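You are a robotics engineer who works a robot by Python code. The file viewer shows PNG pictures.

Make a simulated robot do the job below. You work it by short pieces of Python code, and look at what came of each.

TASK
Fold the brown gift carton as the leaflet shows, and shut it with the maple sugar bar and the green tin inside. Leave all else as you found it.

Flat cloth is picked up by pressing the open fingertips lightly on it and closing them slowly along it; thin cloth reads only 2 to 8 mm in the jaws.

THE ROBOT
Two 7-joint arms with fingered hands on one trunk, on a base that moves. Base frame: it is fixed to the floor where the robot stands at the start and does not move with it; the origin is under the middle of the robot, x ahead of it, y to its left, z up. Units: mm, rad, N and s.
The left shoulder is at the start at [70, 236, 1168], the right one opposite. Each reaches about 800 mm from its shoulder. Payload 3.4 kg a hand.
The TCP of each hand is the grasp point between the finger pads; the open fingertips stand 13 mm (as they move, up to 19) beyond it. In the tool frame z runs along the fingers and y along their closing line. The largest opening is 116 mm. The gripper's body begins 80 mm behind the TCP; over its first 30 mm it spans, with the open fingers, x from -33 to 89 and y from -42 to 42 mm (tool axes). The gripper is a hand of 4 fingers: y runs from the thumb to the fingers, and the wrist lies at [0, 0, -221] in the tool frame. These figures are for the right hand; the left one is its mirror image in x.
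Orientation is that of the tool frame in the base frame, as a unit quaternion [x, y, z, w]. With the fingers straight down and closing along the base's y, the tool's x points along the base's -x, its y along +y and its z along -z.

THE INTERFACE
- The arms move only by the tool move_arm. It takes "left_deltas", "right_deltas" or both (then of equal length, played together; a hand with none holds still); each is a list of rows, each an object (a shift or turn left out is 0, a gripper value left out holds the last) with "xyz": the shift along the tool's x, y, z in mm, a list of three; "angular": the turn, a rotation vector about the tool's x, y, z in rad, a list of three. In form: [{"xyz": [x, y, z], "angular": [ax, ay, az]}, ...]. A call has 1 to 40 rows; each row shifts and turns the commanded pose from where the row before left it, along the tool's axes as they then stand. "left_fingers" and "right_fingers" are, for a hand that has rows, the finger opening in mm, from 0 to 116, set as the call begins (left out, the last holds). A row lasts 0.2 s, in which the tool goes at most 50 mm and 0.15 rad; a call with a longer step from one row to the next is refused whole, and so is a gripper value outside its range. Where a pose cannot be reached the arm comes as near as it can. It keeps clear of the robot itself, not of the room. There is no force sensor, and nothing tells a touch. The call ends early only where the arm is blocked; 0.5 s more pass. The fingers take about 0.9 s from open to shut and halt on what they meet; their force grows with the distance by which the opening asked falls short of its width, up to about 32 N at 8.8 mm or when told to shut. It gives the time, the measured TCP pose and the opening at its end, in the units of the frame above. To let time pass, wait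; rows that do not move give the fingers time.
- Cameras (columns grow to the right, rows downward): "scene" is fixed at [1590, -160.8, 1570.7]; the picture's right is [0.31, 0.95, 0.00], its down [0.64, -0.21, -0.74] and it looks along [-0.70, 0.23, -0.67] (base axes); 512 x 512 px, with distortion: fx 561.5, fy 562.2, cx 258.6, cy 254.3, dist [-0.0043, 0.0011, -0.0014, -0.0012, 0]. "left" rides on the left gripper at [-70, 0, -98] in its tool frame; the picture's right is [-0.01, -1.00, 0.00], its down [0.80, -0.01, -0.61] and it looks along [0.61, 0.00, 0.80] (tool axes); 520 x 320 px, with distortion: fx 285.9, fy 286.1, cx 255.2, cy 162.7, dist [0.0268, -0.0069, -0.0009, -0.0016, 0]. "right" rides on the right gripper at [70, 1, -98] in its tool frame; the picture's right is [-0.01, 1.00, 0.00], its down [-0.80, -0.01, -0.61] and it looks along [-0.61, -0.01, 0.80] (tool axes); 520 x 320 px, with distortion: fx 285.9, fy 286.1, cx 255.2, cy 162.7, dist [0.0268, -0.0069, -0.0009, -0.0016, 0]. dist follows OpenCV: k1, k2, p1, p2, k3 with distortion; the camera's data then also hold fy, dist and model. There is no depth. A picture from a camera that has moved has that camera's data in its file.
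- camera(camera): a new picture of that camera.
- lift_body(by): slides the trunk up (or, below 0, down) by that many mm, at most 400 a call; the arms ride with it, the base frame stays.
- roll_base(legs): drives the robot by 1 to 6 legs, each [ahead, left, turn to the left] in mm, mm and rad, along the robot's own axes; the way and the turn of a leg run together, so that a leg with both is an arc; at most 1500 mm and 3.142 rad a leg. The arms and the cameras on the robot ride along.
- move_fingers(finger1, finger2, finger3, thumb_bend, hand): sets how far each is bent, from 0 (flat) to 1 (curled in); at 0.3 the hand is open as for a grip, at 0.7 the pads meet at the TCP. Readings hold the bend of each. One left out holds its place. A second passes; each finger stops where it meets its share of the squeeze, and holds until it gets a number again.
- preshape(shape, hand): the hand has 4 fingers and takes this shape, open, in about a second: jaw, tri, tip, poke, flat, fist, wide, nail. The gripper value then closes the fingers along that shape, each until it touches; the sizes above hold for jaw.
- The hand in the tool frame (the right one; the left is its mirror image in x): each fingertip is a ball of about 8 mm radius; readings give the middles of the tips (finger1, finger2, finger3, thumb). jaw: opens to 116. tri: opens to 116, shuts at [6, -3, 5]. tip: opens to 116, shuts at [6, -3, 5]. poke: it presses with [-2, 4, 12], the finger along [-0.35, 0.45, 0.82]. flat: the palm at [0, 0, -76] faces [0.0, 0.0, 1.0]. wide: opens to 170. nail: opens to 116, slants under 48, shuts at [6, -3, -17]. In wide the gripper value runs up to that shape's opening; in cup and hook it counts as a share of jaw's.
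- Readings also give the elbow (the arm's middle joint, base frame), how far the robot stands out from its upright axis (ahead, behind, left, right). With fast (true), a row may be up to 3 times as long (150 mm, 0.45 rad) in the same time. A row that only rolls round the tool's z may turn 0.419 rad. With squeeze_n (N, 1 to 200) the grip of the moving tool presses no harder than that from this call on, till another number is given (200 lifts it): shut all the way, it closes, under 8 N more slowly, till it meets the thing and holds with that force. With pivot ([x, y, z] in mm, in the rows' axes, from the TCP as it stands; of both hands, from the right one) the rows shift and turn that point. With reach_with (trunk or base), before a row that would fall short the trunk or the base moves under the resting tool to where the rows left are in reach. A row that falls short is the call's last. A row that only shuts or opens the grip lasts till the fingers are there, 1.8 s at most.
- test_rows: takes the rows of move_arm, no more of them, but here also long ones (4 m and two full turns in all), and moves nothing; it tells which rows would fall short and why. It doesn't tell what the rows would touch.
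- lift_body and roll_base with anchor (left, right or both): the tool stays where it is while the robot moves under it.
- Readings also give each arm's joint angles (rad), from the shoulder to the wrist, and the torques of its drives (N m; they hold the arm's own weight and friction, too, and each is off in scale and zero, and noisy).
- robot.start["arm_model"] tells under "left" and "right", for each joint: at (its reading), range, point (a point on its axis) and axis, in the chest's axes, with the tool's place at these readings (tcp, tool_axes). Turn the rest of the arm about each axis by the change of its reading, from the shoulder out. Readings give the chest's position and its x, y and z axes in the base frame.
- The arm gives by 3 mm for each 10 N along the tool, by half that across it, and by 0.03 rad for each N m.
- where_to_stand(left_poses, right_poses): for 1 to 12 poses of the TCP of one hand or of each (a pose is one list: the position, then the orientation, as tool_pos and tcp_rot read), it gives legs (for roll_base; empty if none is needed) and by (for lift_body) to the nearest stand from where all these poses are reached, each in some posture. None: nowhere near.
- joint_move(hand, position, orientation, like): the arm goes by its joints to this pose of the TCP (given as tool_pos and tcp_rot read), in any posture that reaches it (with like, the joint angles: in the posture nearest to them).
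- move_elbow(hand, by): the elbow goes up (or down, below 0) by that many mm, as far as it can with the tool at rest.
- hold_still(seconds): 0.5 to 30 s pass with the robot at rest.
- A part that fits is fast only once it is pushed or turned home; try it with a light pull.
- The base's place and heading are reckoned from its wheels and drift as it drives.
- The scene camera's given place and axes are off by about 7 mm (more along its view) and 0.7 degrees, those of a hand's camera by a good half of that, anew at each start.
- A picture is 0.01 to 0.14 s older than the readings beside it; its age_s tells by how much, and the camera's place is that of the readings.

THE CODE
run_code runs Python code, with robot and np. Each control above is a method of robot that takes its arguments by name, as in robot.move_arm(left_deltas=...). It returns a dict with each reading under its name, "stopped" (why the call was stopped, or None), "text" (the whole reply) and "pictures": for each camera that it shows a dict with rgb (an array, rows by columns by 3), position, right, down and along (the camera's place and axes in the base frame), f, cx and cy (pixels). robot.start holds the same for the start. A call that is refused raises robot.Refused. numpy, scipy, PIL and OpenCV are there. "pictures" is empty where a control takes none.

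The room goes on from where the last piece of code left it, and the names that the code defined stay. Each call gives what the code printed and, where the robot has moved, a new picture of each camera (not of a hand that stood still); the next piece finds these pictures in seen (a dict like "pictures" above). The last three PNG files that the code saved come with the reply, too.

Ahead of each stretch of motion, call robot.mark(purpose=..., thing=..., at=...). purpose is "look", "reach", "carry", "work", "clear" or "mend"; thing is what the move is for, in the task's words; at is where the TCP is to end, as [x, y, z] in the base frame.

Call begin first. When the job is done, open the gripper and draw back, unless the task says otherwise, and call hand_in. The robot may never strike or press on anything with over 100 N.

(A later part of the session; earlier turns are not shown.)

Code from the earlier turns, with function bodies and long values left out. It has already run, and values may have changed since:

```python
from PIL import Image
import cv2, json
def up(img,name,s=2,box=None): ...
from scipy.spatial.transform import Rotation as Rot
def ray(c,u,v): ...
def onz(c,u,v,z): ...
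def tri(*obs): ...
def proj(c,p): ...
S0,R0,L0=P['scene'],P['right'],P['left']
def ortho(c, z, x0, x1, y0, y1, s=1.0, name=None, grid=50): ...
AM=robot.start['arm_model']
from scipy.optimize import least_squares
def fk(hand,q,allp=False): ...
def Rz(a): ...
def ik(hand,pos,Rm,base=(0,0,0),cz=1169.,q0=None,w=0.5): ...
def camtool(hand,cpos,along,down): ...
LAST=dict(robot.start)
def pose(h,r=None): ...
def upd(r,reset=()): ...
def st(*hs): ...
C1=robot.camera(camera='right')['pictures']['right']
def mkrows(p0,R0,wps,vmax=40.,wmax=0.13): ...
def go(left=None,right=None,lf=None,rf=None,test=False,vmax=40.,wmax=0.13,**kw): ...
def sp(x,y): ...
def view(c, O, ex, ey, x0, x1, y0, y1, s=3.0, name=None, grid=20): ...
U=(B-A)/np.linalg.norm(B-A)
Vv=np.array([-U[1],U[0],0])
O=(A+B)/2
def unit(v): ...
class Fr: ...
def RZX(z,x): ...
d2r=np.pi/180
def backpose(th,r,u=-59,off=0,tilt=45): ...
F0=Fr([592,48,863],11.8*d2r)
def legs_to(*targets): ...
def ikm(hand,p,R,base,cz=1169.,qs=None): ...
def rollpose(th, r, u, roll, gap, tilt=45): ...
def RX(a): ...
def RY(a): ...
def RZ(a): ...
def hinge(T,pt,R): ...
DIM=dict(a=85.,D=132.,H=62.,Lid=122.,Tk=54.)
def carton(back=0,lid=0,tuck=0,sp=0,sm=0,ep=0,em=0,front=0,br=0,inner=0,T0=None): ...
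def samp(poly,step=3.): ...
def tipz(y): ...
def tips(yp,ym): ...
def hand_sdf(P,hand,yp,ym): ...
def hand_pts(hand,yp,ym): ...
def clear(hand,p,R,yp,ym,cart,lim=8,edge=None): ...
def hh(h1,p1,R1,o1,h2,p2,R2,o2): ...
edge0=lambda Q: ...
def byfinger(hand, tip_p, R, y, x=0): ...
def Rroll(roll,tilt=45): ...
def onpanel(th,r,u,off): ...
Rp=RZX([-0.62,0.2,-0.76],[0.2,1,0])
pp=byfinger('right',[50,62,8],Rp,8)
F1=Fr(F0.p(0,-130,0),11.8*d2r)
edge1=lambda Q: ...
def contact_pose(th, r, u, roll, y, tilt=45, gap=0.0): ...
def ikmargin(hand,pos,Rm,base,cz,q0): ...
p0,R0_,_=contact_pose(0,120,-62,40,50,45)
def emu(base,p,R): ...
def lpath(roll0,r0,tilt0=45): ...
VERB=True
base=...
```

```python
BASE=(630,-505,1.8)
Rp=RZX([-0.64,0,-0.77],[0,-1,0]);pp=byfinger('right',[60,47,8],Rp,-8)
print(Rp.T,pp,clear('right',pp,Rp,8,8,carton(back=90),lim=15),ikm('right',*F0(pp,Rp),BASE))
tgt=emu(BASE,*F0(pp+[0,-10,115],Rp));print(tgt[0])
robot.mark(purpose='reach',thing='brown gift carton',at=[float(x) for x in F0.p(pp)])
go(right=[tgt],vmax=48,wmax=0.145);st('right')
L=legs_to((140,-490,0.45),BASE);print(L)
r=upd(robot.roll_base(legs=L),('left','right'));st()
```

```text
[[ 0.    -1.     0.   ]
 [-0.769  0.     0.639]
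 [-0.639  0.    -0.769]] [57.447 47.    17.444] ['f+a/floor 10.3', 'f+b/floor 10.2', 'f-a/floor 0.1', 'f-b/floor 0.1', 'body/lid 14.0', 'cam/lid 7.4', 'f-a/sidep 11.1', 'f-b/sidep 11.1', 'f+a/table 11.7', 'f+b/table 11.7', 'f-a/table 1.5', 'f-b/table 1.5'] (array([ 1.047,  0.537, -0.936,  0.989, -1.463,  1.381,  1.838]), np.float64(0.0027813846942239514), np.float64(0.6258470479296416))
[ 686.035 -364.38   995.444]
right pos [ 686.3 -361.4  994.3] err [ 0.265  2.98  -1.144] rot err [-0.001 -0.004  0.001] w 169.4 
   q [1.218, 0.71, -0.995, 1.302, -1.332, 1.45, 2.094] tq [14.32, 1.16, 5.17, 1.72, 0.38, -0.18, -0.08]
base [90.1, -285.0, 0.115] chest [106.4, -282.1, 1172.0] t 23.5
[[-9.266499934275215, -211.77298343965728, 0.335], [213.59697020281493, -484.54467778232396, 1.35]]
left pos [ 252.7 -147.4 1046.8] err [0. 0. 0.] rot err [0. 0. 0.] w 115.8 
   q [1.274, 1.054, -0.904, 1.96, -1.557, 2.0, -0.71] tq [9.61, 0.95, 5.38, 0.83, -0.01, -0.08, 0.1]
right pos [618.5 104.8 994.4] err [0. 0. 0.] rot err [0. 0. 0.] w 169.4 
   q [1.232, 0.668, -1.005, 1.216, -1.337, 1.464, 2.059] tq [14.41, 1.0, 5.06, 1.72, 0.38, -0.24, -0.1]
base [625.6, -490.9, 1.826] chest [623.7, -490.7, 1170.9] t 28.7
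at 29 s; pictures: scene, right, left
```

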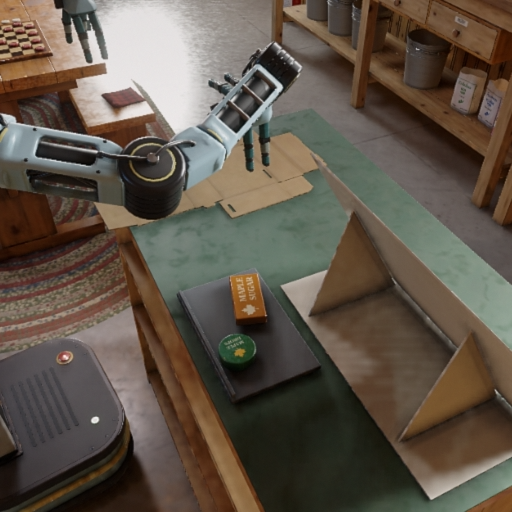

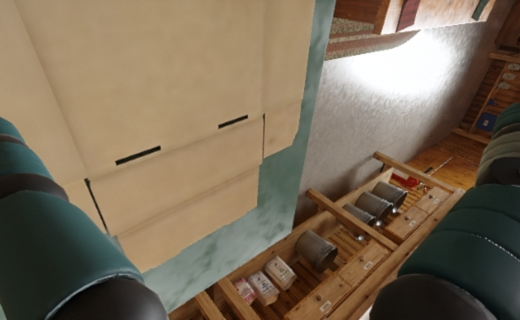

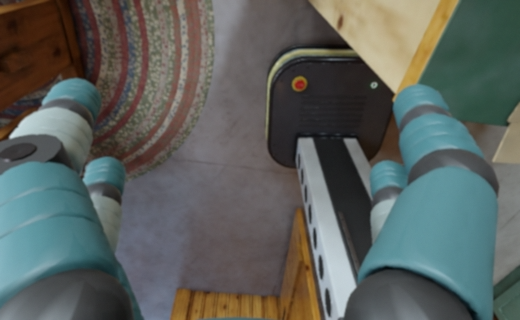

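```python
C2=robot.camera(camera='right')['pictures']['right']
def zoom(c,box,s,name,cart=None,F=None,pts=None):
    im=Image.fromarray(c['rgb']).crop(box);im=np.array(im.resize((int(im.width*s),int(im.height*s)),Image.BICUBIC))
    tp=lambda uv:((uv+0.5-np.array(box[:2]))*s-0.5)
    if cart is not None:
        for nm,poly in cart.items():
            for i in range(len(poly)):
                seg=np.array([F.p(poly[i]+t*(poly[(i+1)%len(poly)]-poly[i])) for t in np.linspace(0,1,12)])
                d=seg-c['position'];dep=d@c['along'];ok=(dep>15)&(np.hypot(d@c['right'],d@c['down'])<1.5*dep)
                if ok.sum()>1: cv2.polylines(im,[np.round(tp(proj(c,seg[ok]))*8).astype(np.int32)],False,(0,255,255),1,cv2.LINE_AA,3)
    if pts is not None:
        for uv in proj(c,pts): cv2.drawMarker(im,tuple(int(x) for x in tp(uv)),(255,0,0),0,9,1)
    stp=20 if s<5 else 10
    for x in range(int(np.ceil(box[0]/stp))*stp,box[2],stp):
        X=int(tp(np.array([x,0]))[0]);cv2.line(im,(X,0),(X,6),(255,255,0));cv2.putText(im,str(x),(X+2,16),0,0.35,(255,255,0),1)
    for y in range(int(np.ceil(box[1]/stp))*stp,box[3],stp):
        Y=int(tp(np.array([0,y]))[1]);cv2.line(im,(0,Y),(6,Y),(255,255,0));cv2.putText(im,str(y),(8,Y+4),0,0.35,(255,255,0),1)
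    Image.fromarray(im).save(name);return im
_=zoom(C2,(50,60,330,290),5,'z1.png',carton(),F0)
```

```text
at 29 s; pictures: z1.png
```

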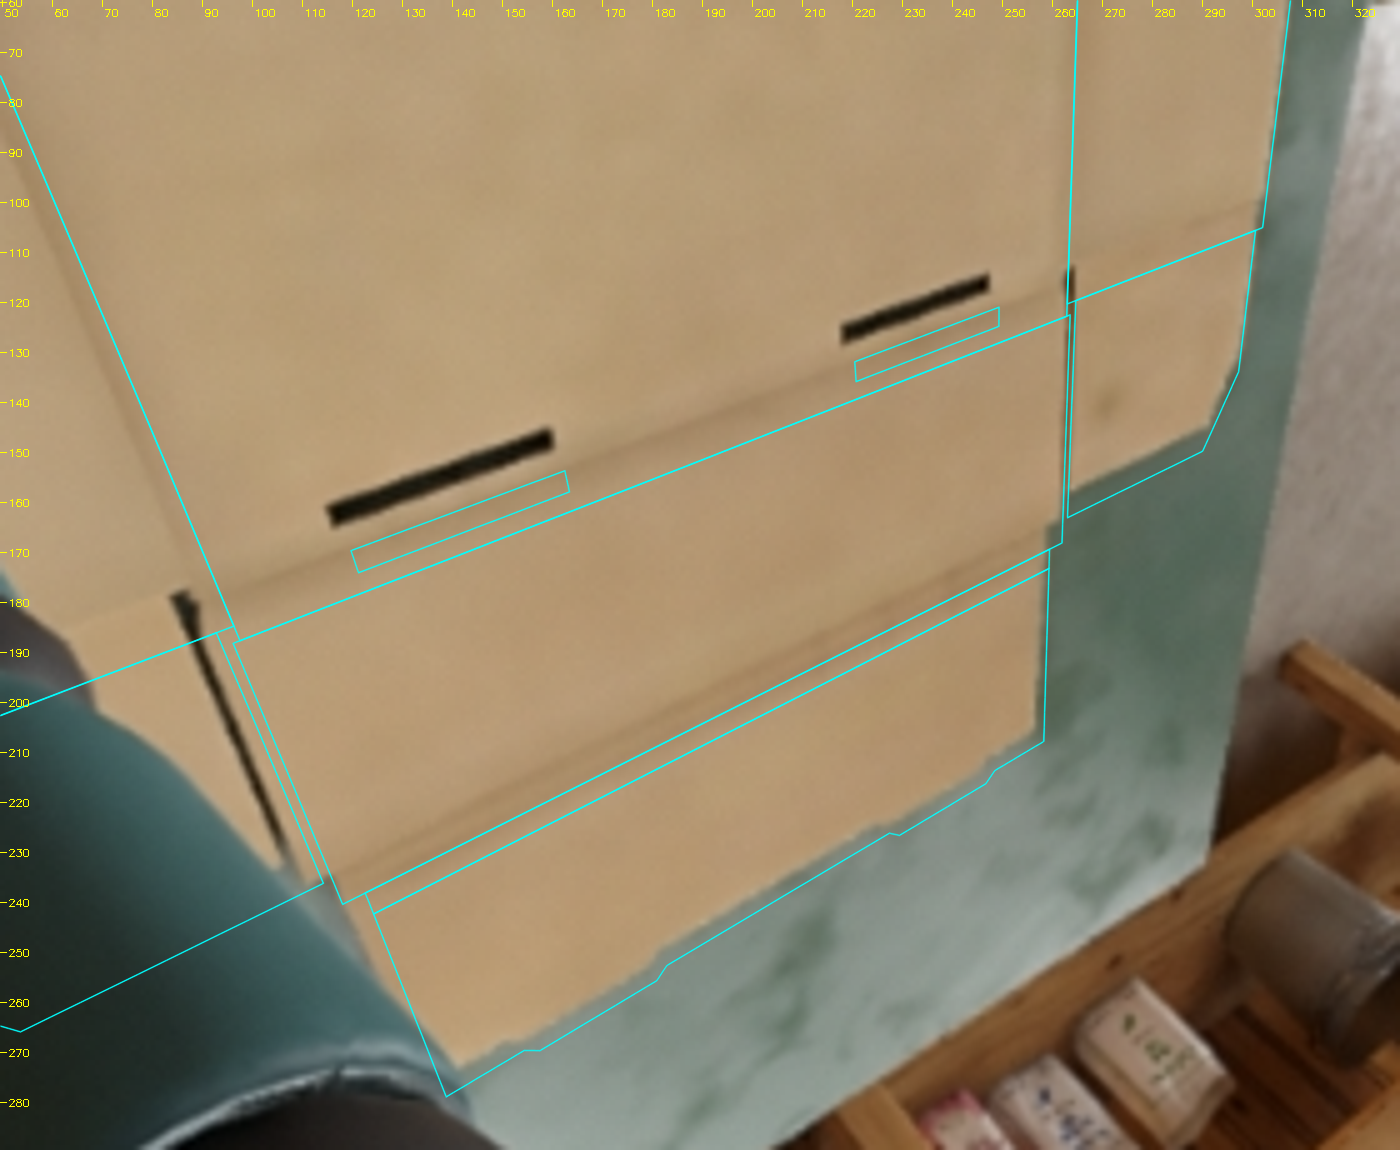

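```python
def zp(box,s): return lambda X,Y:((X+.5)/s+box[0]-.5,(Y+.5)/s+box[1]-.5)
z=zp((50,60),5)
obs2=[((66,125.7),z(330,517)),((30,125.7),z(552,438)),((-30,125.7),z(842,335)),((-66,125.7),z(989,282)),((82,261),z(458,1070)),((-82,261),z(1035,730)),((-86,195),z(1062,520)),((-87.5,188),z(1069,491)),((-134,188),z(1208,428)),((-147,129),z(1262,197))]
def fitflat(sets,F,freez=True,frees=False):
    def f(x):
        G=Fr([x[0],x[1],x[2] if freez else F.O[2]],x[3]);s=x[4] if frees else 1
        return np.concatenate([(proj(c,[G.p(s*m[0],s*m[1],0) for m,_ in ob])-np.array([uv for _,uv in ob])).ravel() for c,ob in sets])
    r=least_squares(f,[*F.O,F.a,1.]);print('fit',r.x,r.x[3]/d2r,'rms',np.sqrt((r.fun**2).mean()));return Fr([r.x[0],r.x[1],r.x[2] if freez else F.O[2]],r.x[3])
Fa=fitflat([(C2,obs2)],F0)
go(right=[Fa(pp+[0,-3,45],Rp)],rf=130);st('right')
C3=robot.camera(camera='right')['pictures']['right']
_=zoom(C3,(100,90,400,320),5,'z1.png',carton(),Fa)
```

```text
fit [594.238  41.139 861.784   0.21    1.   ] 12.056614458803473 rms 1.3745583074833876
right pos [639.6  96.7 922.6] err [-1.627  0.532 -1.628] rot err [ 0.    -0.    -0.001] w 132.5 
   q [1.077, 0.744, -1.018, 1.274, -1.344, 1.344, 1.981] tq [13.16, 2.66, 5.25, 2.44, 0.39, -0.25, -0.04]
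base [625.6, -491.0, 1.826] chest [624.1, -490.2, 1170.9] t 29.7
at 30 s; pictures: scene, right, z1.png
```

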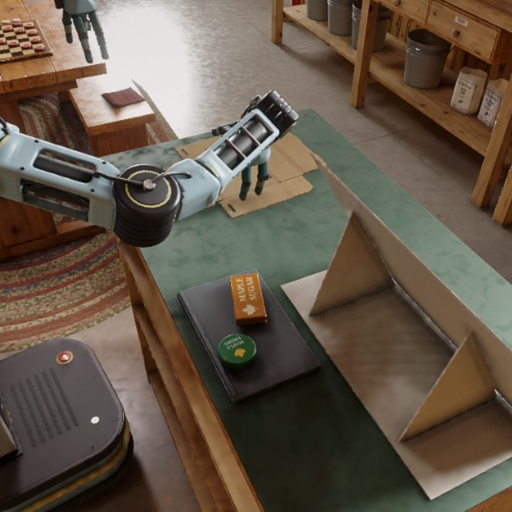

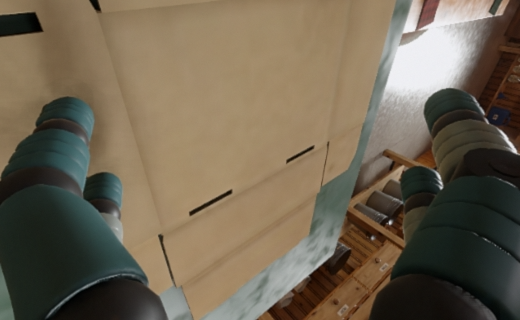

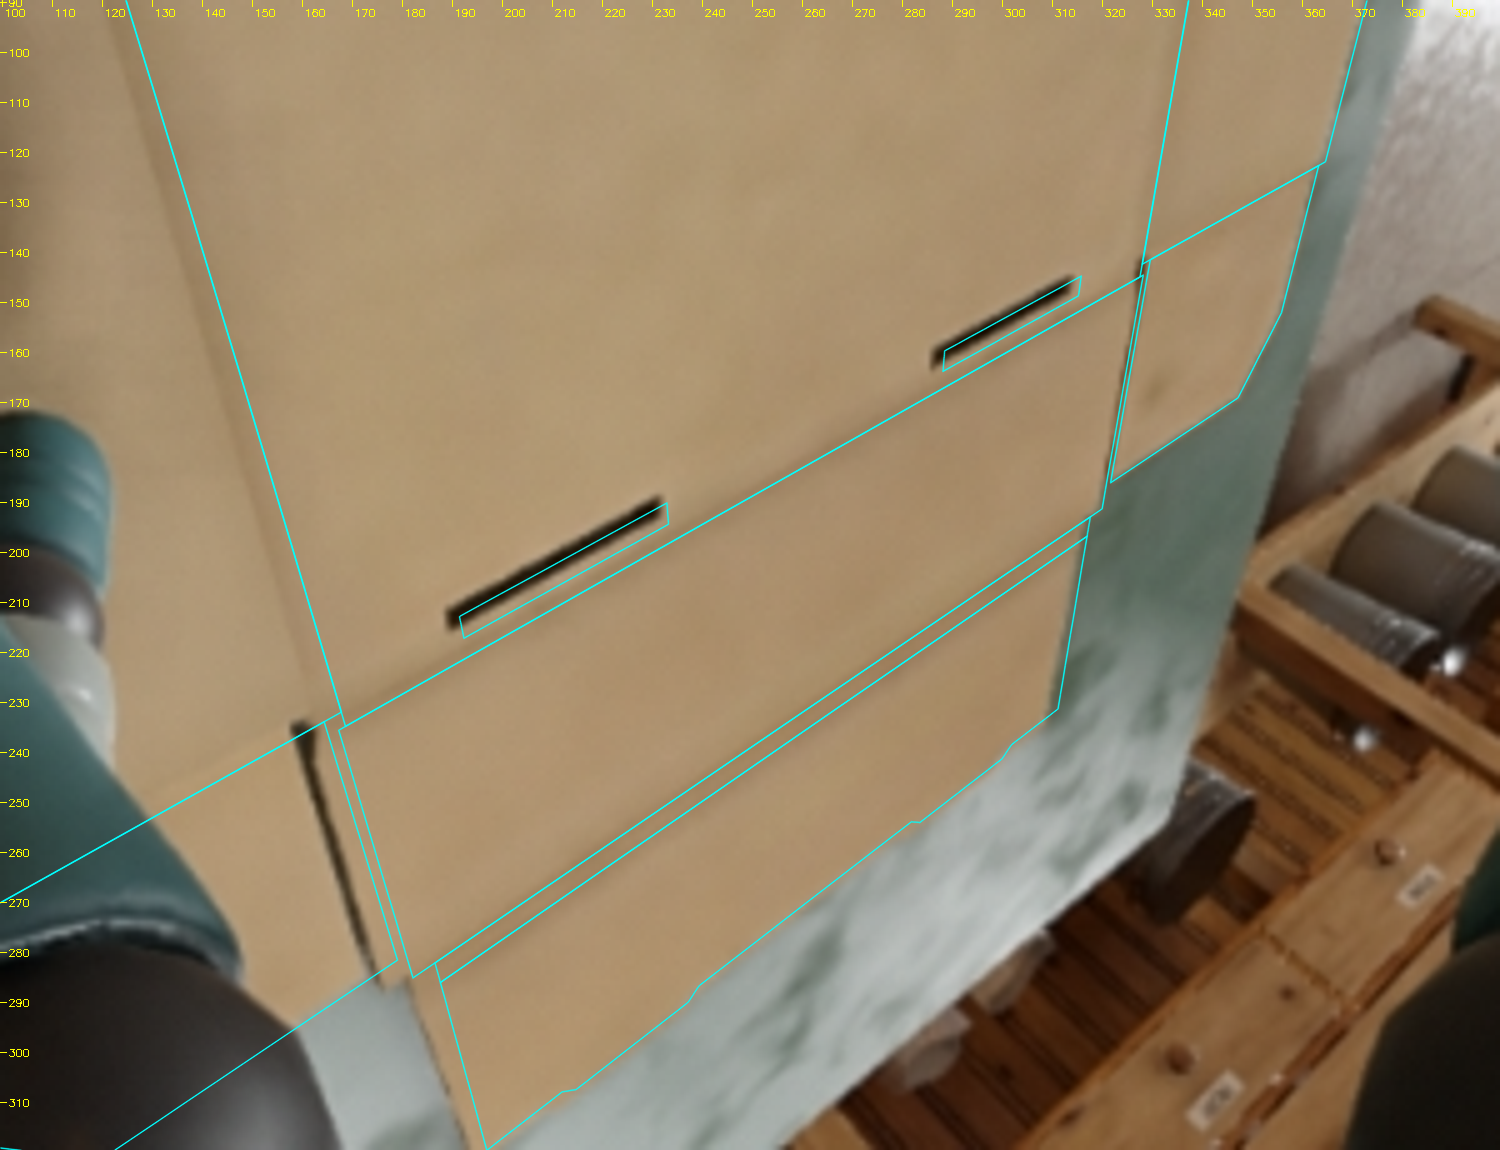

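```python
z3=zp((100,90),5);z2=zp((50,60),5)
pairs={'s+66':(z2(330,517),z3(448,622)),'s+30':(z2(552,438),z3(662,503)),'s-30':(z2(842,335),z3(933,361)),'s-66':(z2(989,282),z3(1073,281)),'inner-':(z2(1035,730),z3(1049,717)),'cut+':(z2(180,595),z3(301,724)),'cut-':(z2(1071,268),z3(1140,260)),'side-':(z2(1262,197),z3(1322,160)),'tablecorner':(z2(1210,862),z3(1168,818))}
for k,(a,b) in pairs.items():
    p,e=tri((C2,*a),(C3,*b));print(k,Fa.inv(p),e)
_=zoom(C3,(0,0,130,70),10,'z1.png',carton(),Fa)
_=view(C3,Fa.O,Fa.R[:,0],Fa.R[:,1],-160,160,-20,270,4,'o1.png')
print(LAST['right_fingertips'],LAST['right_bend'])
```

```text
s+66 [ 66.771 125.445  -1.926] [0.3, 0.3]
s+30 [ 29.369 125.808  -2.37 ] [0.1, 0.1]
s-30 [-29.663 126.5    -1.985] [0.3, 0.3]
s-66 [-66.653 126.492  -2.23 ] [0.3, 0.3]
inner- [-81.591 266.405  -1.992] [0.4, 0.4]
cut+ [ 89.698 129.468  -2.081] [0.2, 0.2]
cut- [-90.895 132.418  -4.341] [0.4, 0.4]
side- [-150.394  131.185   -2.538] [0.2, 0.2]
tablecorner [-171.643  397.385   -9.026] [0.7, 0.7]
[[19.0, 72.8, 1.1], [-19.3, 74.7, -0.2], [-18.3, -73.5, -0.1], [19.8, -73.9, 0.5]] [0.23, 0.22, 0.22, 0.31]
at 30 s; pictures: z1.png, o1.png
```

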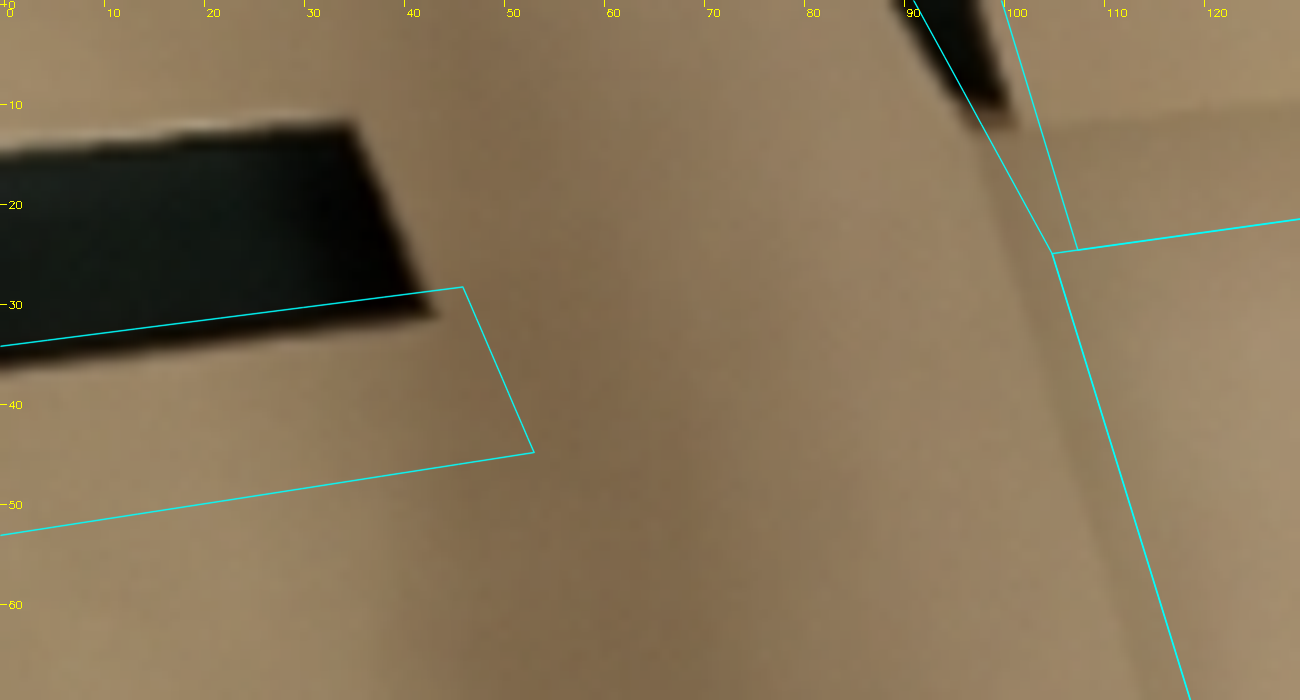

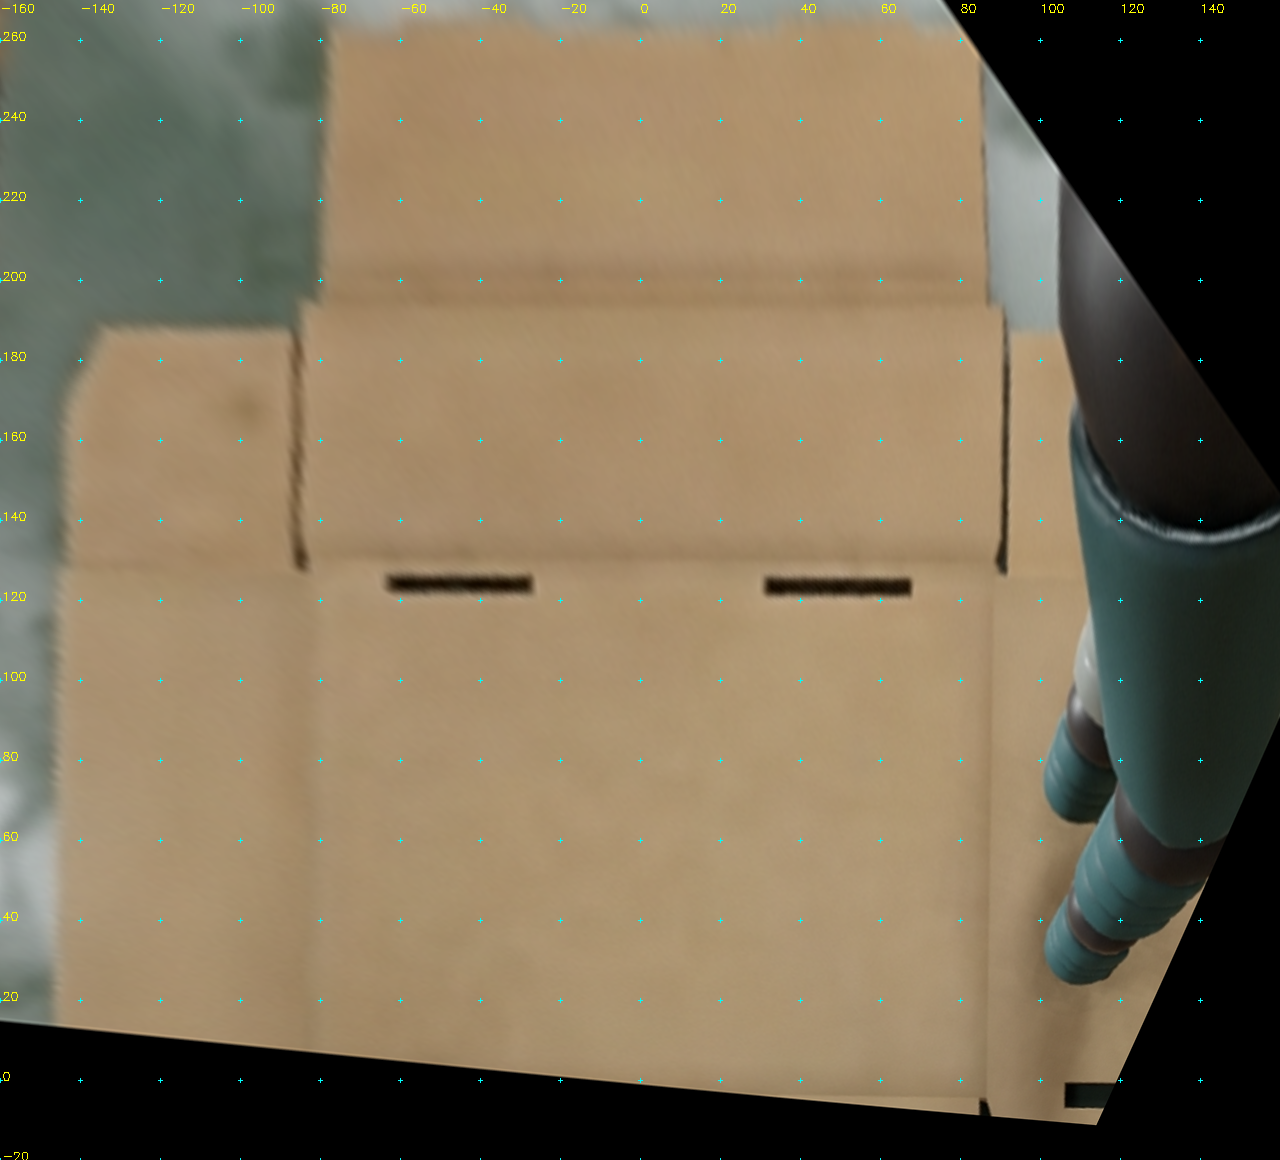

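```python
def o2px(c,X,Y,top): return tuple(proj(c,O+((X+.5)/4-160)*U+(top-(Y+.5)/4)*Vv)[0])
def o3px(X,Y): return tuple(proj(C3,Fa.p((X+.5)/4-160,270-(Y+.5)/4,0))[0])
LM=dict(apex=(85,0),so=(66,126),si=(30,126),cut=(88,129),sob=(147,-13),sof=(147,129),sib=(88,-13),sli=(105,1.5),slo=(132,1.5),bl=(84,-62),e1=(88,188),e2=(134,188),e3=(144,168),fw=(86,195),inn=(82,261),lt=(82,-184),tb=(76,-184),te=(66,-238))
c1=[('apex',-1,303,1081),('apex',1,975,1081),('so',-1,378,577),('si',-1,522,577),('si',1,754,577),('so',1,897,577),('cut',-1,288,560),('cut',1,984,562),('sob',1,1229,1131),('sof',1,1226,562),('sib',1,990,1131),('sib',-1,283,1132),('sli',1,1060,1073),('slo',1,1169,1073),('sli',-1,218,1075),('bl',-1,304,1329),('bl',1,976,1329),('e1',1,991,329),('e2',1,1180,329),('e3',1,1219,410),('fw',-1,293,298)]
r0=[('apex',-1,284,158),('bl',-1,287,408),('lt',-1,296,894),('lt',1,949,891),('tb',-1,319,894),('tb',1,930,892),('te',-1,361,1108),('te',1,883,1105),('sib',-1,264,208),('sli',-1,200,154)]
OB=[(C1,1,[(k,s,o2px(C1,X,Y,270)) for k,s,X,Y in c1]),(R0,2,[(k,s,o2px(R0,X,Y,40)) for k,s,X,Y in r0]),
 (C2,0,[('so',1,z2(330,517)),('si',1,z2(552,438)),('si',-1,z2(842,335)),('so',-1,z2(989,282)),('inn',1,z2(458,1070)),('inn',-1,z2(1035,730)),('fw',-1,z2(1062,520)),('e1',-1,z2(1069,491)),('e2',-1,z2(1208,428)),('sof',-1,z2(1262,197)),('cut',1,z2(180,595)),('cut',-1,z2(1071,268))]),
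 (C3,0,[('so',1,z3(448,622)),('si',1,z3(662,503)),('si',-1,z3(933,361)),('so',-1,z3(1073,281)),('inn',-1,z3(1049,717)),('cut',1,z3(301,724)),('cut',-1,z3(1140,260)),('sof',-1,z3(1322,160)),('apex',1,(99,11.5)),('sli',1,(38.5,21.3)),('fw',1,z3(404,978)),('e1',1,z3(379,990))])]
def adj(c,x):
    if x is None: return c
    M=np.stack([c['right'],c['down'],c['along']],1);M2=M@Rot.from_rotvec(x[:3]).as_matrix()
    d=dict(c);d['right'],d['down'],d['along']=M2.T;d['position']=c['position']+M@x[3:6];return d
keys=list(LM)
def resid(x):
    cx=x[:6];z=x[6];Fs=[Fr([x[7+3*i],x[8+3*i],z],x[9+3*i]) for i in range(3)];L=dict(zip(keys,x[16:].reshape(-1,2)));r=[]
    for c,i,ob in OB:
        r.append((proj(adj(c,cx),[Fs[i].p(s*L[k][0],L[k][1],0) for k,s,_ in ob])-np.array([o[2] for o in ob])).ravel()/0.5)
    r.append(cx[:3]/0.005);r.append(cx[3:]/2.5);r.append([L['apex'][1]*100])
    return np.concatenate(r)
x0=np.r_[np.zeros(6),860,594,41,.21,597,48,.206,592,48,.206,np.array([LM[k] for k in keys]).ravel()]
r=least_squares(resid,x0);x=r.x;print('rms',np.sqrt((r.fun**2).mean()),'cam',x[:6]*[1e3,1e3,1e3,1,1,1],'z',x[6],x[7:16])
cov=np.linalg.inv(r.jac.T@r.jac);print('sd',np.sqrt(np.diag(cov))[:10])
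for k,v in zip(keys,x[16:].reshape(-1,2)): print(k,v)
```

```text
rms 1.0715218046401442 cam [ 6.656 -4.929  7.843 -3.494 -0.132 -1.826] z 857.6832278037474 [598.599  35.553   0.203 596.967  41.204   0.197 594.811  48.386   0.201]
sd [0.002 0.002 0.003 1.35  2.457 2.395 2.426 1.249 2.459 0.004]
apex [85.306 -0.   ]
so [ 66.416 128.995]
si [ 29.43  129.011]
cut [ 89.153 133.158]
sob [150.12  -12.223]
sof [149.176 132.992]
sib [ 90.364 -12.822]
sli [106.587   1.168]
slo [134.982   2.491]
bl [ 85.007 -63.622]
e1 [ 91.152 194.028]
e2 [137.921 192.69 ]
e3 [148.004 171.42 ]
fw [ 87.263 200.194]
inn [ 78.636 265.676]
lt [  83.011 -188.496]
tb [  77.403 -188.599]
te [  66.515 -243.183]
at 30 s; pictures: none, as the robot has not moved
```

```python
CAMADJ={'right':x[:6].copy(),'left':None,'scene':None}
DIM.update(a=87.,D=135.5,H=63.5,Lid=125.,Tk=55.)
def carton(back=0,lid=0,tuck=0,sp=0,sm=0,ep=0,em=0,front=0,br=0,inner=0,T0=None):
    a,D,H,Ld,Tk=[DIM[k] for k in('a','D','H','Lid','Tk')];I=np.eye(4) if T0 is None else T0;out={}
    def add(n,T,pts): out[n]=np.array([(T@np.r_[p,0,1])[:3] for p in pts])
    add('floor',I,[(-a,0),(a,0),(a,D),(-a,D)])
    for s in(1,-1): add('fslot%d'%s,I,[(s*29.5,D-8.7),(s*66.5,D-8.7),(s*66.5,D-4.3),(s*29.5,D-4.3)])
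    Tb=hinge(I,(0,0,0),RX(-back));add('back',Tb,[(-85,0),(85,0),(85,-H),(-85,-H)])
    for s in(1,-1): add('tab%d'%s,Tb,[(s*85,-21),(s*90,-21),(s*94,-25.5),(s*94,-42),(s*90,-46.5),(s*85,-46.5)])
    Tl=hinge(Tb,(0,-H,0),RX(-lid));add('lid',Tl,[(-83,-H),(83,-H),(83,-H-Ld),(-83,-H-Ld)])
    Tt=hinge(Tl,(0,-H-Ld,0),RX(-tuck));add('tuck',Tt,[(-77.4,-H-Ld),(77.4,-H-Ld),(66.5,-H-Ld-Tk),(-66.5,-H-Ld-Tk)])
    for s,an,ea,nm in((1,sp,ep,'p'),(-1,sm,em,'m')):
        Ts=hinge(I,(s*a,0,0),RY(-s*an));add('side'+nm,Ts,[(s*a,0),(s*(a+3),-12.6),(s*150,-12.6),(s*150,D-2.5),(s*a,D-2.5)])
        add('slot'+nm,Ts,[(s*106.6,-1.3),(s*135,-1.3),(s*135,4.3),(s*106.6,4.3)])
        Te=hinge(Ts,(0,D-2.5,0),RX(ea));add('ear'+nm,Te,[(s*90.5,D-2.5),(s*148,D-2.5),(s*148,171.5),(s*138,193),(s*90.5,193)])
    Tf=hinge(I,(0,D,0),RX(front));add('front',Tf,[(-87.3,D),(87.3,D),(87.3,D+64.3),(-87.3,D+64.3)])
    Tr=hinge(Tf,(0,D+64.3,0),RX(br));add('bridge',Tr,[(-84,D+64.3),(84,D+64.3),(84,D+70.5),(-84,D+70.5)])
    Ti=hinge(Tr,(0,D+70.5,0),RX(inner));e=D+131.5;add('inner',Ti,[(-83,D+70.5),(83,D+70.5),(80,e),(65,e),(62,e+3),(34,e+3),(31,e),(-31,e),(-34,e+3),(-62,e+3),(-65,e),(-80,e)])
    return out
def cam(name):
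    c=robot.camera(camera=name)['pictures'][name];return adj(c,CAMADJ[name])
def jac(hand,q):
    p,R=fk(hand,q);J=np.zeros((6,7))
    for i in range(7):
        d=np.array(q,float);d[i]+=1e-4;p2,R2=fk(hand,d);J[:3,i]=(p2-p)/1e-4/1000;J[3:,i]=Rot.from_matrix(R2@R.T).as_rotvec()/1e-4
    return J
def force(hand,tq0):
    J=jac(hand,LAST[hand+'_joint angles'])[:3];dt=np.array(LAST[hand+'_joint torques'])-tq0
    w=np.array([1,1,1,1,3,3,3.]);F=-np.linalg.lstsq((J*w).T,dt*w,rcond=None)[0];return np.array(LAST['chest axes']).T@F
Fa=Fr([598.6,35.6,858],0.203)
tq0=np.array(LAST['right_joint torques'])
go(right=[(*Fa(pp+[0,0,40],Rp),3),(*Fa(pp+[0,0,12],Rp),2),(*Fa(pp+[0,0,-2],Rp),3)],rf=0);st('right')
print(force('right',tq0),LAST['right_fingertips'],LAST['right_bend'])
p,R=pose('right');print([Fa.inv(p+R@np.array(t)) for t in LAST['right_fingertips']])
```

```text
right pos [650.8  96.2 886.9] err [ 5.408  2.983 13.456] rot err [ 0.007 -0.013  0.001] w 48.2 
   q [1.028, 0.735, -1.037, 1.225, -1.361, 1.302, 1.916] tq [-1.38, -3.48, -5.39, 0.64, -1.03, 0.39, -0.12]
base [625.6, -491.0, 1.826] chest [626.4, -494.2, 1172.5] t 32.0
[12.493  2.404 28.942] [[19.5, 42.7, 5.1], [-18.3, 42.7, 4.8], [-18.9, -21.3, 1.4], [19.2, -21.1, 2.2]] [0.46, 0.47, 0.61, 0.57]
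[array([26.936, 29.186, 51.658]), array([27.081, 66.985, 52.063]), array([79.02 , 67.815, 14.52 ]), array([78.406, 29.717, 13.85 ])]
at 32 s; pictures: scene, right
```

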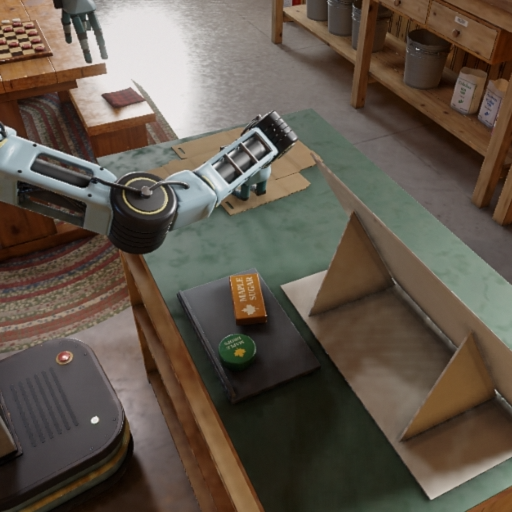

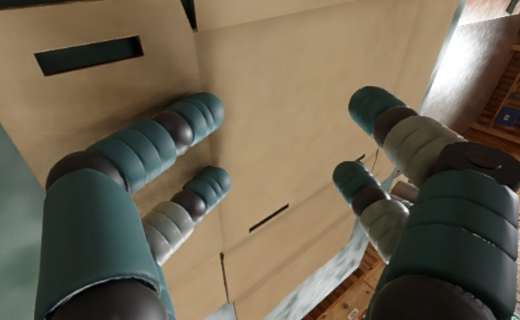

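```python
C4=cam('right');J4=dict(LAST)
robot.mark(purpose='mend',thing='brown gift carton',at=[float(x) for x in Fa.p(pp+[0,0,24])])
go(right=[(*Fa(pp+[0,0,24],Rp),2),(*Fa(pp+[0,0,24],Rp),1)],rf=0);st('right')
print(force('right',tq0),LAST['right_fingertips'],LAST['right_bend'])
C5=cam('right');p,R=pose('right')
_=zoom(C5,(0,0,520,320),3,'z1.png',carton(),Fa,[p+R@np.array(t) for t in LAST['right_fingertips']])
```

```text
right pos [646.   94.7 900.6] err [0.608 1.483 1.156] rot err [0.    0.002 0.002] w 43.5 
   q [1.033, 0.754, -1.025, 1.272, -1.346, 1.309, 1.948] tq [12.98, 2.16, 5.47, 2.0, 0.51, -0.19, -0.08]
base [625.5, -491.0, 1.826] chest [624.6, -491.1, 1171.2] t 33.2
[0.368 0.298 0.023] [[18.9, 26.1, 4.6], [-18.9, 24.9, 5.0], [-18.8, -32.9, 4.7], [19.0, -32.3, 5.4]] [0.57, 0.58, 0.53, 0.54]
at 33 s; pictures: scene, right, z1.png
```

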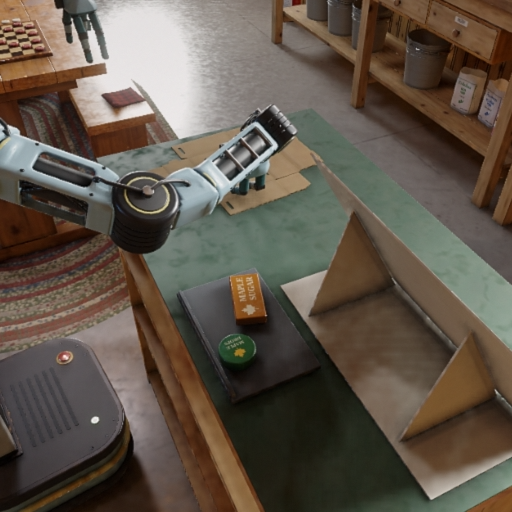

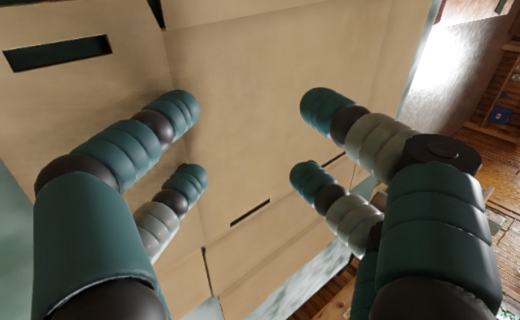

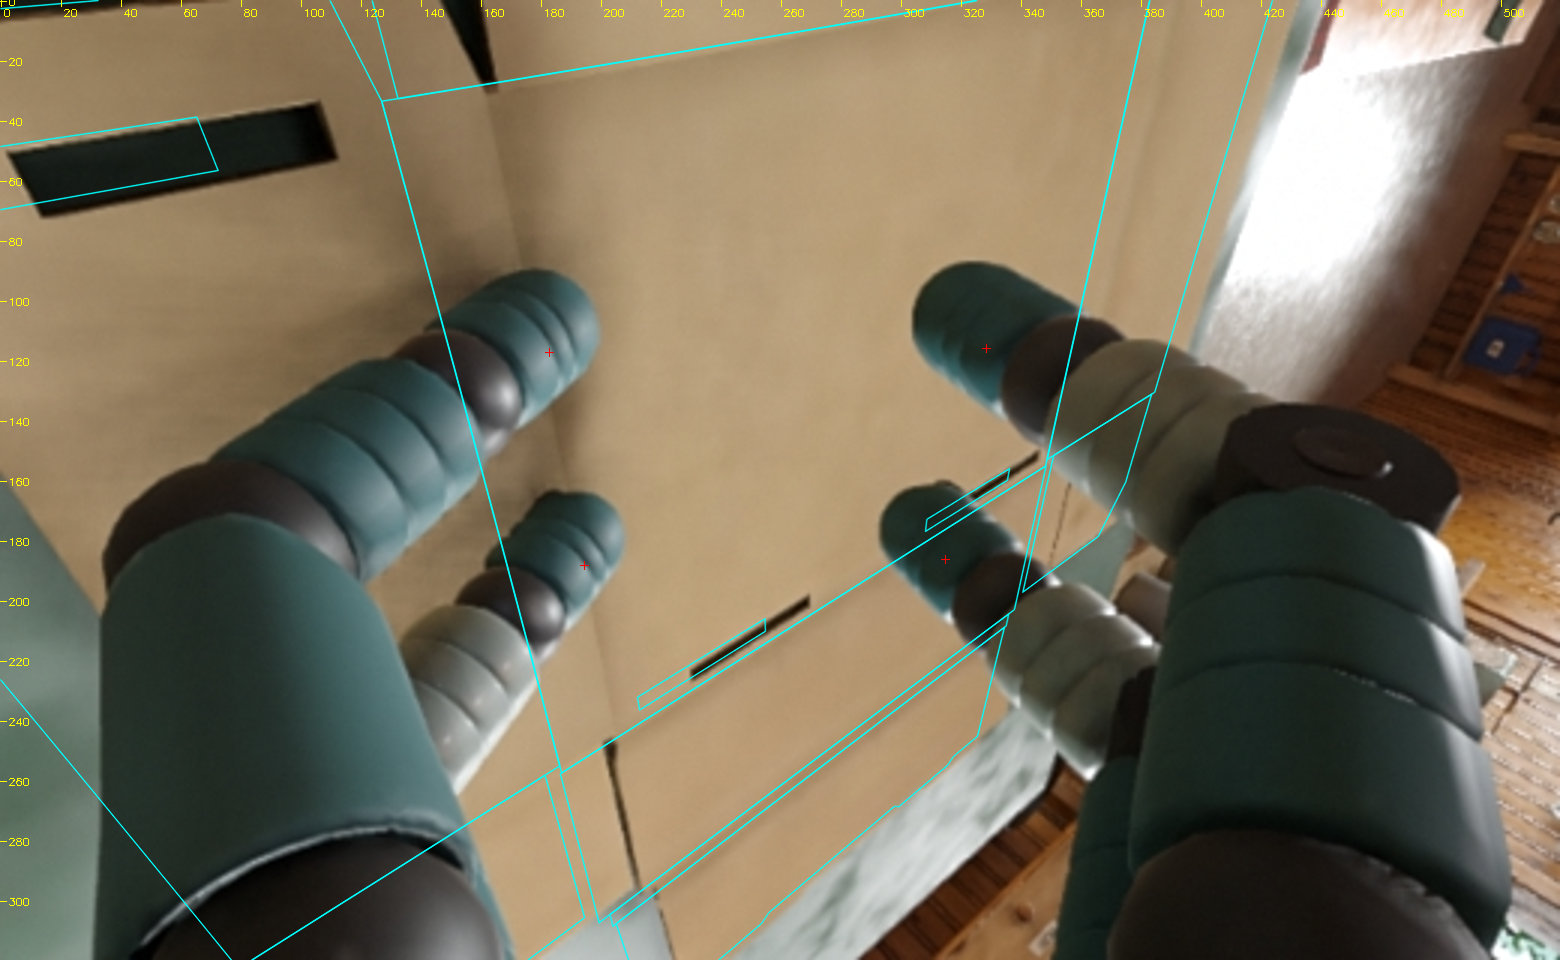

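```python
C5raw=robot.camera(camera='right')['pictures']['right'];J5=dict(LAST)
def ballext(c,P,rho):
    d=P-c['position'];D=np.linalg.norm(d);a=d/D;e1=unit(np.cross(a,c['down']));e2=np.cross(a,e1);t=np.linspace(0,2*np.pi,90)[:,None]
    uv=proj(c,c['position']+d*(1-(rho/D)**2)+rho*np.sqrt(1-(rho/D)**2)*(np.cos(t)*e1+np.sin(t)*e2));return uv[:,1].min(),uv[:,0].min(),uv[:,0].max()
def tipsW(J,h,nom=None):
    p,R=pose(h,J);return [p+R@np.array(t) for t in (nom or J[h+'_fingertips'])]
T3=lambda v:(v+.5)/3-.5
nomR=[[19,66,5],[-19,66,5],[-19,-66,5],[19,-66,5]];nomL=[[-x,y,z] for x,y,z in nomR]
TIPR=[(R0,tipsW(robot.start,'right',nomR),[(252,1208,None),(479,1141,None),(495,None,427),(273,None,353)]),(C5raw,tipsW(J5,'right'),[(261,911,None),(483,879,None),(491,None,624),(269,None,599)])]
TIPL=[(L0,tipsW(robot.start,'left',nomL),[(236,None,303),(472,None,376),(482,1108,None),(254,1179,None)])]
def tipres(T,cx,rho):
    r=[]
    for c,Ps,ob in T:
        for P,o in zip(Ps,ob):
            e=ballext(adj(c,cx),P,rho);r+=[e[i]-T3(o[i]) for i in range(3) if o[i] is not None]
    return np.array(r)
r=least_squares(lambda x:np.r_[resid(x[:-1]),tipres(TIPR,x[:6],x[-1])/1.0],np.r_[x0,8]);x=r.x
print('rms',np.sqrt((r.fun**2).mean()),'cam',x[:6]*[1e3,1e3,1e3,1,1,1],'z',x[6],x[7:10],'rho',x[-1],tipres(TIPR,x[:6],x[-1]))
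for k,v in zip(keys,x[16:-1].reshape(-1,2)): print(k,v,end='; ')
CAMADJ['right']=x[:6].copy();XB=x.copy()
r=least_squares(lambda y:np.r_[tipres(TIPL,y,x[-1]),y[:3]/0.005,y[3:]/2.5],np.zeros(6));print('\nleft',r.x*[1e3,1e3,1e3,1,1,1],r.fun);CAMADJ['left']=r.x.copy()
def inplane(c,J,h,u,v,xx):
    p,R=pose(h,J);o,d=ray(c,u,v);o=(o-p)@R;d=d@R;return o+d*(xx-o[0])/d[0]
c=adj(C5raw,CAMADJ['right'])
for nm,uv,xx in[('pip-',(76,188),19),('dip-',(152,131),19),('mcp-',(107,335),19),('dip+',(354,127),19),('dip- b',(170,204),-19),('dip+ b',(333,200),-19)]: print(nm,inplane(c,J5,'right',*uv,xx))
c=adj(R0,CAMADJ['right'])
for nm,uv,xx in[('pip-',(60,197),19),('dip-',(87,132),19),('mcp-',(108,335),19)]: print(nm,inplane(c,robot.start,'right',*uv,xx))
```

```text
rms 1.2899924003253587 cam [ 5.173 -7.025  9.951 -1.361  2.583 -2.788] z 860.9115380773552 [598.386  37.415   0.2  ] rho 7.711788836486213 [-3.356 -1.173 -1.705 -1.038 -2.517 -0.009 -3.934  0.913  3.021  0.53   3.74   2.21   3.294  0.163  2.073 -0.944]
apex [85.182 -0.   ]; so [ 66.323 128.777]; si [ 29.388 128.792]; cut [ 89.027 132.932]; sob [150.01  -12.246]; sof [148.967 132.763]; sib [ 90.225 -12.747]; sli [106.442   1.158]; slo [134.859   2.461]; bl [ 84.882 -63.415]; e1 [ 91.065 193.689]; e2 [137.728 192.331]; e3 [147.754 171.115]; fw [ 87.176 199.754]; inn [ 78.491 265.22 ]; lt [  82.913 -187.924]; tb [  77.314 -188.028]; te [  66.441 -242.499]; 
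left [-2.451  2.593 -2.997  2.61   3.035 -1.731] [-0.196 -0.156  0.757  0.576  0.792 -0.332 -0.873  0.112 -0.49   0.519 -0.599  1.044  1.214 -0.692]
pip- [ 19.    -51.064 -40.499]
dip- [ 19.    -38.805 -10.127]
mcp- [ 19.    -26.775 -78.434]
dip+ [19.    34.395 -9.847]
dip- b [-19.    -40.075  -9.387]
dip+ b [-19.     32.585  -8.505]
pip- [ 19.    -52.088 -48.24 ]
dip- [ 19.    -60.55  -15.365]
mcp- [ 19.    -25.934 -81.584]
at 35 s; pictures: none, as the robot has not moved
```

```python
p3=lambda X,Y:(T3(X),T3(Y))
OB5=OB+[(C5raw,3,[('sli',1,p3(328,130)),('slo',1,p3(24,185)),('apex',1,p3(491,90)),('so',1,p3(692,676)),('si',1,p3(809,600)),('so',-1,p3(1038,456)),('cut',1,p3(609,741))])]
NK=len(keys)
def resid2(x):
    cx=x[:6];z=x[6];Fs=[Fr([x[7+3*i],x[8+3*i],z],x[9+3*i]) for i in range(4)];L=dict(zip(keys,x[19:19+2*NK].reshape(-1,2)));pn=x[19+2*NK:].reshape(-1,6);r=[]
    for j,(c,i,ob) in enumerate(OB5):
        r.append((proj(adj(adj(c,cx),pn[j]),[Fs[i].p(s*L[k][0],L[k][1],0) for k,s,_ in ob])-np.array([o[2] for o in ob])).ravel()/0.6)
    r+=[cx[:3]/0.005,cx[3:]/2.5,[L['apex'][1]*100,(z-864.5)/1.0],(pn/[.0015,.0015,.0015,.5,.5,.5]).ravel(),tipres(TIPR,cx,7.8)/3]
    return np.concatenate(r)
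r=least_squares(resid2,np.r_[x0[:16],586,38,.2,x0[16:],np.zeros(30)]);x=r.x
print('rms',np.sqrt((r.fun**2).mean()),'cam',x[:6]*[1e3,1e3,1e3,1,1,1],'z',x[6],x[7:10],x[16:19],'\n',x[-30:].reshape(-1,6)*[1e3,1e3,1e3,1,1,1])
for k,v in zip(keys,x[19:19+2*NK].reshape(-1,2)): print(k,v,end='; ')
```

```text
rms 0.7707830043413062 cam [ 5.232 -4.802 10.251 -1.395  2.426 -2.47 ] z 863.7204679844448 [599.14   37.314   0.199] [588.075  34.438   0.211] 
 [[-0.353  0.032  0.025  0.    -0.039  0.052]
 [-0.059 -0.347 -0.261 -0.    -0.068  0.09 ]
 [ 0.268 -1.159  0.666 -0.144  0.051 -0.027]
 [ 0.435  1.605  0.345  0.411  0.135 -0.234]
 [ 0.25  -0.162  0.142 -0.029 -0.02   0.028]]
apex [84.296  0.   ]; so [ 65.4   126.959]; si [ 28.995 126.898]; cut [ 87.843 130.983]; sob [148.153 -12.371]; sof [147.288 130.892]; sib [ 89.136 -12.723]; sli [105.06    1.148]; slo [133.857   1.17 ]; bl [ 83.837 -62.767]; e1 [ 89.6   190.862]; e2 [136.064 189.82 ]; e3 [146.329 168.803]; fw [ 85.825 197.005]; inn [ 77.572 261.416]; lt [  81.919 -185.794]; tb [  76.387 -185.895]; te [  65.645 -239.682];
at 35 s; pictures: none, as the robot has not moved
```

```python
CAMADJ['right']=x[:6].copy();ZT=864.
DIM.update(a=85.8,D=133.5,H=62.8,Lid=123.,Tk=54.)
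def carton(back=0,lid=0,tuck=0,sp=0,sm=0,ep=0,em=0,front=0,br=0,inner=0,T0=None):
    a,D,H,Ld,Tk=[DIM[k] for k in('a','D','H','Lid','Tk')];I=np.eye(4) if T0 is None else T0;out={}
    def add(n,T,pts): out[n]=np.array([(T@np.r_[p,0,1])[:3] for p in pts])
    add('floor',I,[(-a,0),(a,0),(a,D),(-a,D)])
    for s in(1,-1): add('fslot%d'%s,I,[(s*29,124.8),(s*65.4,124.8),(s*65.4,129.1),(s*29,129.1)])
    Tb=hinge(I,(0,0,0),RX(-back));add('back',Tb,[(-83.8,0),(83.8,0),(83.8,-H),(-83.8,-H)])
    for s in(1,-1): add('tab%d'%s,Tb,[(s*83.8,-20.7),(s*89,-20.7),(s*92.8,-25),(s*92.8,-41.5),(s*89,-45.8),(s*83.8,-45.8)])
    Tl=hinge(Tb,(0,-H,0),RX(-lid));add('lid',Tl,[(-82,-H),(82,-H),(82,-H-Ld),(-82,-H-Ld)])
    Tt=hinge(Tl,(0,-H-Ld,0),RX(-tuck));add('tuck',Tt,[(-76.4,-H-Ld),(76.4,-H-Ld),(65.6,-H-Ld-Tk),(-65.6,-H-Ld-Tk)])
    for s,an,ea,nm in((1,sp,ep,'p'),(-1,sm,em,'m')):
        Ts=hinge(I,(s*a,0,0),RY(-s*an));add('side'+nm,Ts,[(s*a,0),(s*89,-12.6),(s*148,-12.6),(s*148,131),(s*a,131)])
        add('slot'+nm,Ts,[(s*105,-1.7),(s*133.5,-1.7),(s*133.5,4),(s*105,4)])
        Te=hinge(Ts,(0,131,0),RX(ea));add('ear'+nm,Te,[(s*89,131),(s*146.3,131),(s*146.3,169),(s*136,190),(s*89,190)])
    Tf=hinge(I,(0,D,0),RX(front));add('front',Tf,[(-86,D),(86,D),(86,197),(-86,197)])
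    Tr=hinge(Tf,(0,197,0),RX(br));add('bridge',Tr,[(-83,197),(83,197),(83,203),(-83,203)])
    Ti=hinge(Tr,(0,203,0),RX(inner));e=262.5;add('inner',Ti,[(-82,203),(82,203),(79,e),(64,e),(61,e+3),(33,e+3),(30,e),(-30,e),(-33,e+3),(-61,e+3),(-64,e),(-79,e)])
    return out
def tipz(y): return 5. if abs(y)<=66 else 5-17.5*((abs(y)-66)/28)**1.3
def fchain(y,z=None):
    z=tipz(y) if z is None else z;M=np.array([26.,-80]);T=np.array([y,z]);d=T-M;D=min(np.linalg.norm(d),95.9)
    a=np.arctan2(d[0],d[1])+np.arccos((44**2+D*D-52**2)/(2*44*D));return M,M+44*np.array([np.sin(a),np.cos(a)]),T
def fingers(yp,ym):
    out={};yp=np.broadcast_to(yp,2);ym=np.broadcast_to(ym,2)
    for k,xx,s,y in(('f+a',19,1,yp[0]),('f+b',-19,1,yp[1]),('f-a',19,-1,ym[0]),('f-b',-19,-1,ym[1])):
        out[k]=[np.array([xx,s*q[0],q[1]]) for q in fchain(y)]
    return out
def hand_sdf(P,hand,yp,ym):
    P=P.copy()
    if hand=='left': P[:,0]*=-1
    out={}
    def cap(b,t,r0,r1):
        s=np.clip((P-b)@(t-b)/((t-b)@(t-b)),0,1);return np.linalg.norm(P-b-s[:,None]*(t-b),axis=1)-(r0+(r1-r0)*s)
    for k,(M,K,T) in fingers(yp,ym).items(): out[k]=np.minimum(cap(M,K,12,11.5),cap(K,T,10.5,8))
    def box(lo,hi):
        c=(np.array(lo)+hi)/2;h=(np.array(hi)-lo)/2;d=np.abs(P-c)-h;return np.linalg.norm(np.maximum(d,0),axis=1)+np.minimum(d.max(1),0)
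    out['body']=box([-33,-42,-123],[33,42,-76]);out['cam']=box([33,-25,-115],[89,25,-80])
    s=np.clip(P[:,2],-250,-123);out['wrist']=np.linalg.norm(P-np.stack([0*s,0*s,s],1),axis=1)-38
    return out
def hand_pts(hand,yp,ym):
    pts=[]
    for k,(M,K,T) in fingers(yp,ym).items():
        for s in np.linspace(0,1,5): pts.append((k,*(M+s*(K-M)),12-.5*s))
        for s in np.linspace(0,1,7): pts.append((k,*(K+s*(T-K)),10.5-2.5*s))
    for nm,lo,hi in(('body',[-33,-42,-123],[33,42,-76]),('cam',[33,-25,-115],[89,25,-80])):
        for x in np.linspace(lo[0],hi[0],4):
            for y in np.linspace(lo[1],hi[1],4):
                for z in np.linspace(lo[2],hi[2],3): pts.append((nm,x,y,z,0))
    for z in np.linspace(-250,-140,6): pts.append(('wrist',0,0,z,38))
    N=[p[0] for p in pts];A=np.array([p[1:] for p in pts],float)
    if hand=='left': A[:,0]*=-1
    return N,A[:,:3],A[:,3]
Fa=Fr([588.1,34.4,ZT],0.211)
Rp=RZX([-0.6,0,-0.8],[0,-1,0]);pp=byfinger('right',[58,52,8],Rp,-8)
print(clear('right',pp,Rp,8,8,carton(back=90),lim=15))
robot.mark(purpose='reach',thing='brown gift carton',at=[float(x) for x in Fa.p(pp)])
go(right=[(*Fa(pp+[0,0,18],Rp),4)],rf=3);st('right')
print(force('right',tq0),LAST['right_fingertips'],LAST['right_bend'])
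```

```text
['f+a/floor 9.6', 'f+b/floor 9.7', 'f-a/floor 0.0', 'f-b/floor 0.1', 'cam/lid 0.6', 'f-a/sidep 7.1', 'f-b/sidep 7.1', 'f+a/table 11.1', 'f+b/table 11.1', 'f-a/table 1.5', 'f-b/table 1.5']
right pos [630.4  96.9 898. ] err [-0.198  0.218 -0.8  ] rot err [-0.003  0.    -0.001] w 0.3 
   q [1.079, 0.698, -1.059, 1.243, -1.4, 1.319, 1.991] tq [13.7, 2.43, 5.1, 2.45, 0.35, -0.31, -0.02]
base [625.6, -491.0, 1.826] chest [624.5, -491.1, 1171.2] t 36.9
[ 0.226 -0.32  -0.18 ] [[19.5, 5.6, 4.2], [-18.9, 2.9, 3.4], [-19.0, -5.5, 3.9], [19.6, -4.3, 2.3]] [0.71, 0.72, 0.71, 0.72]
at 37 s; pictures: scene, right
```

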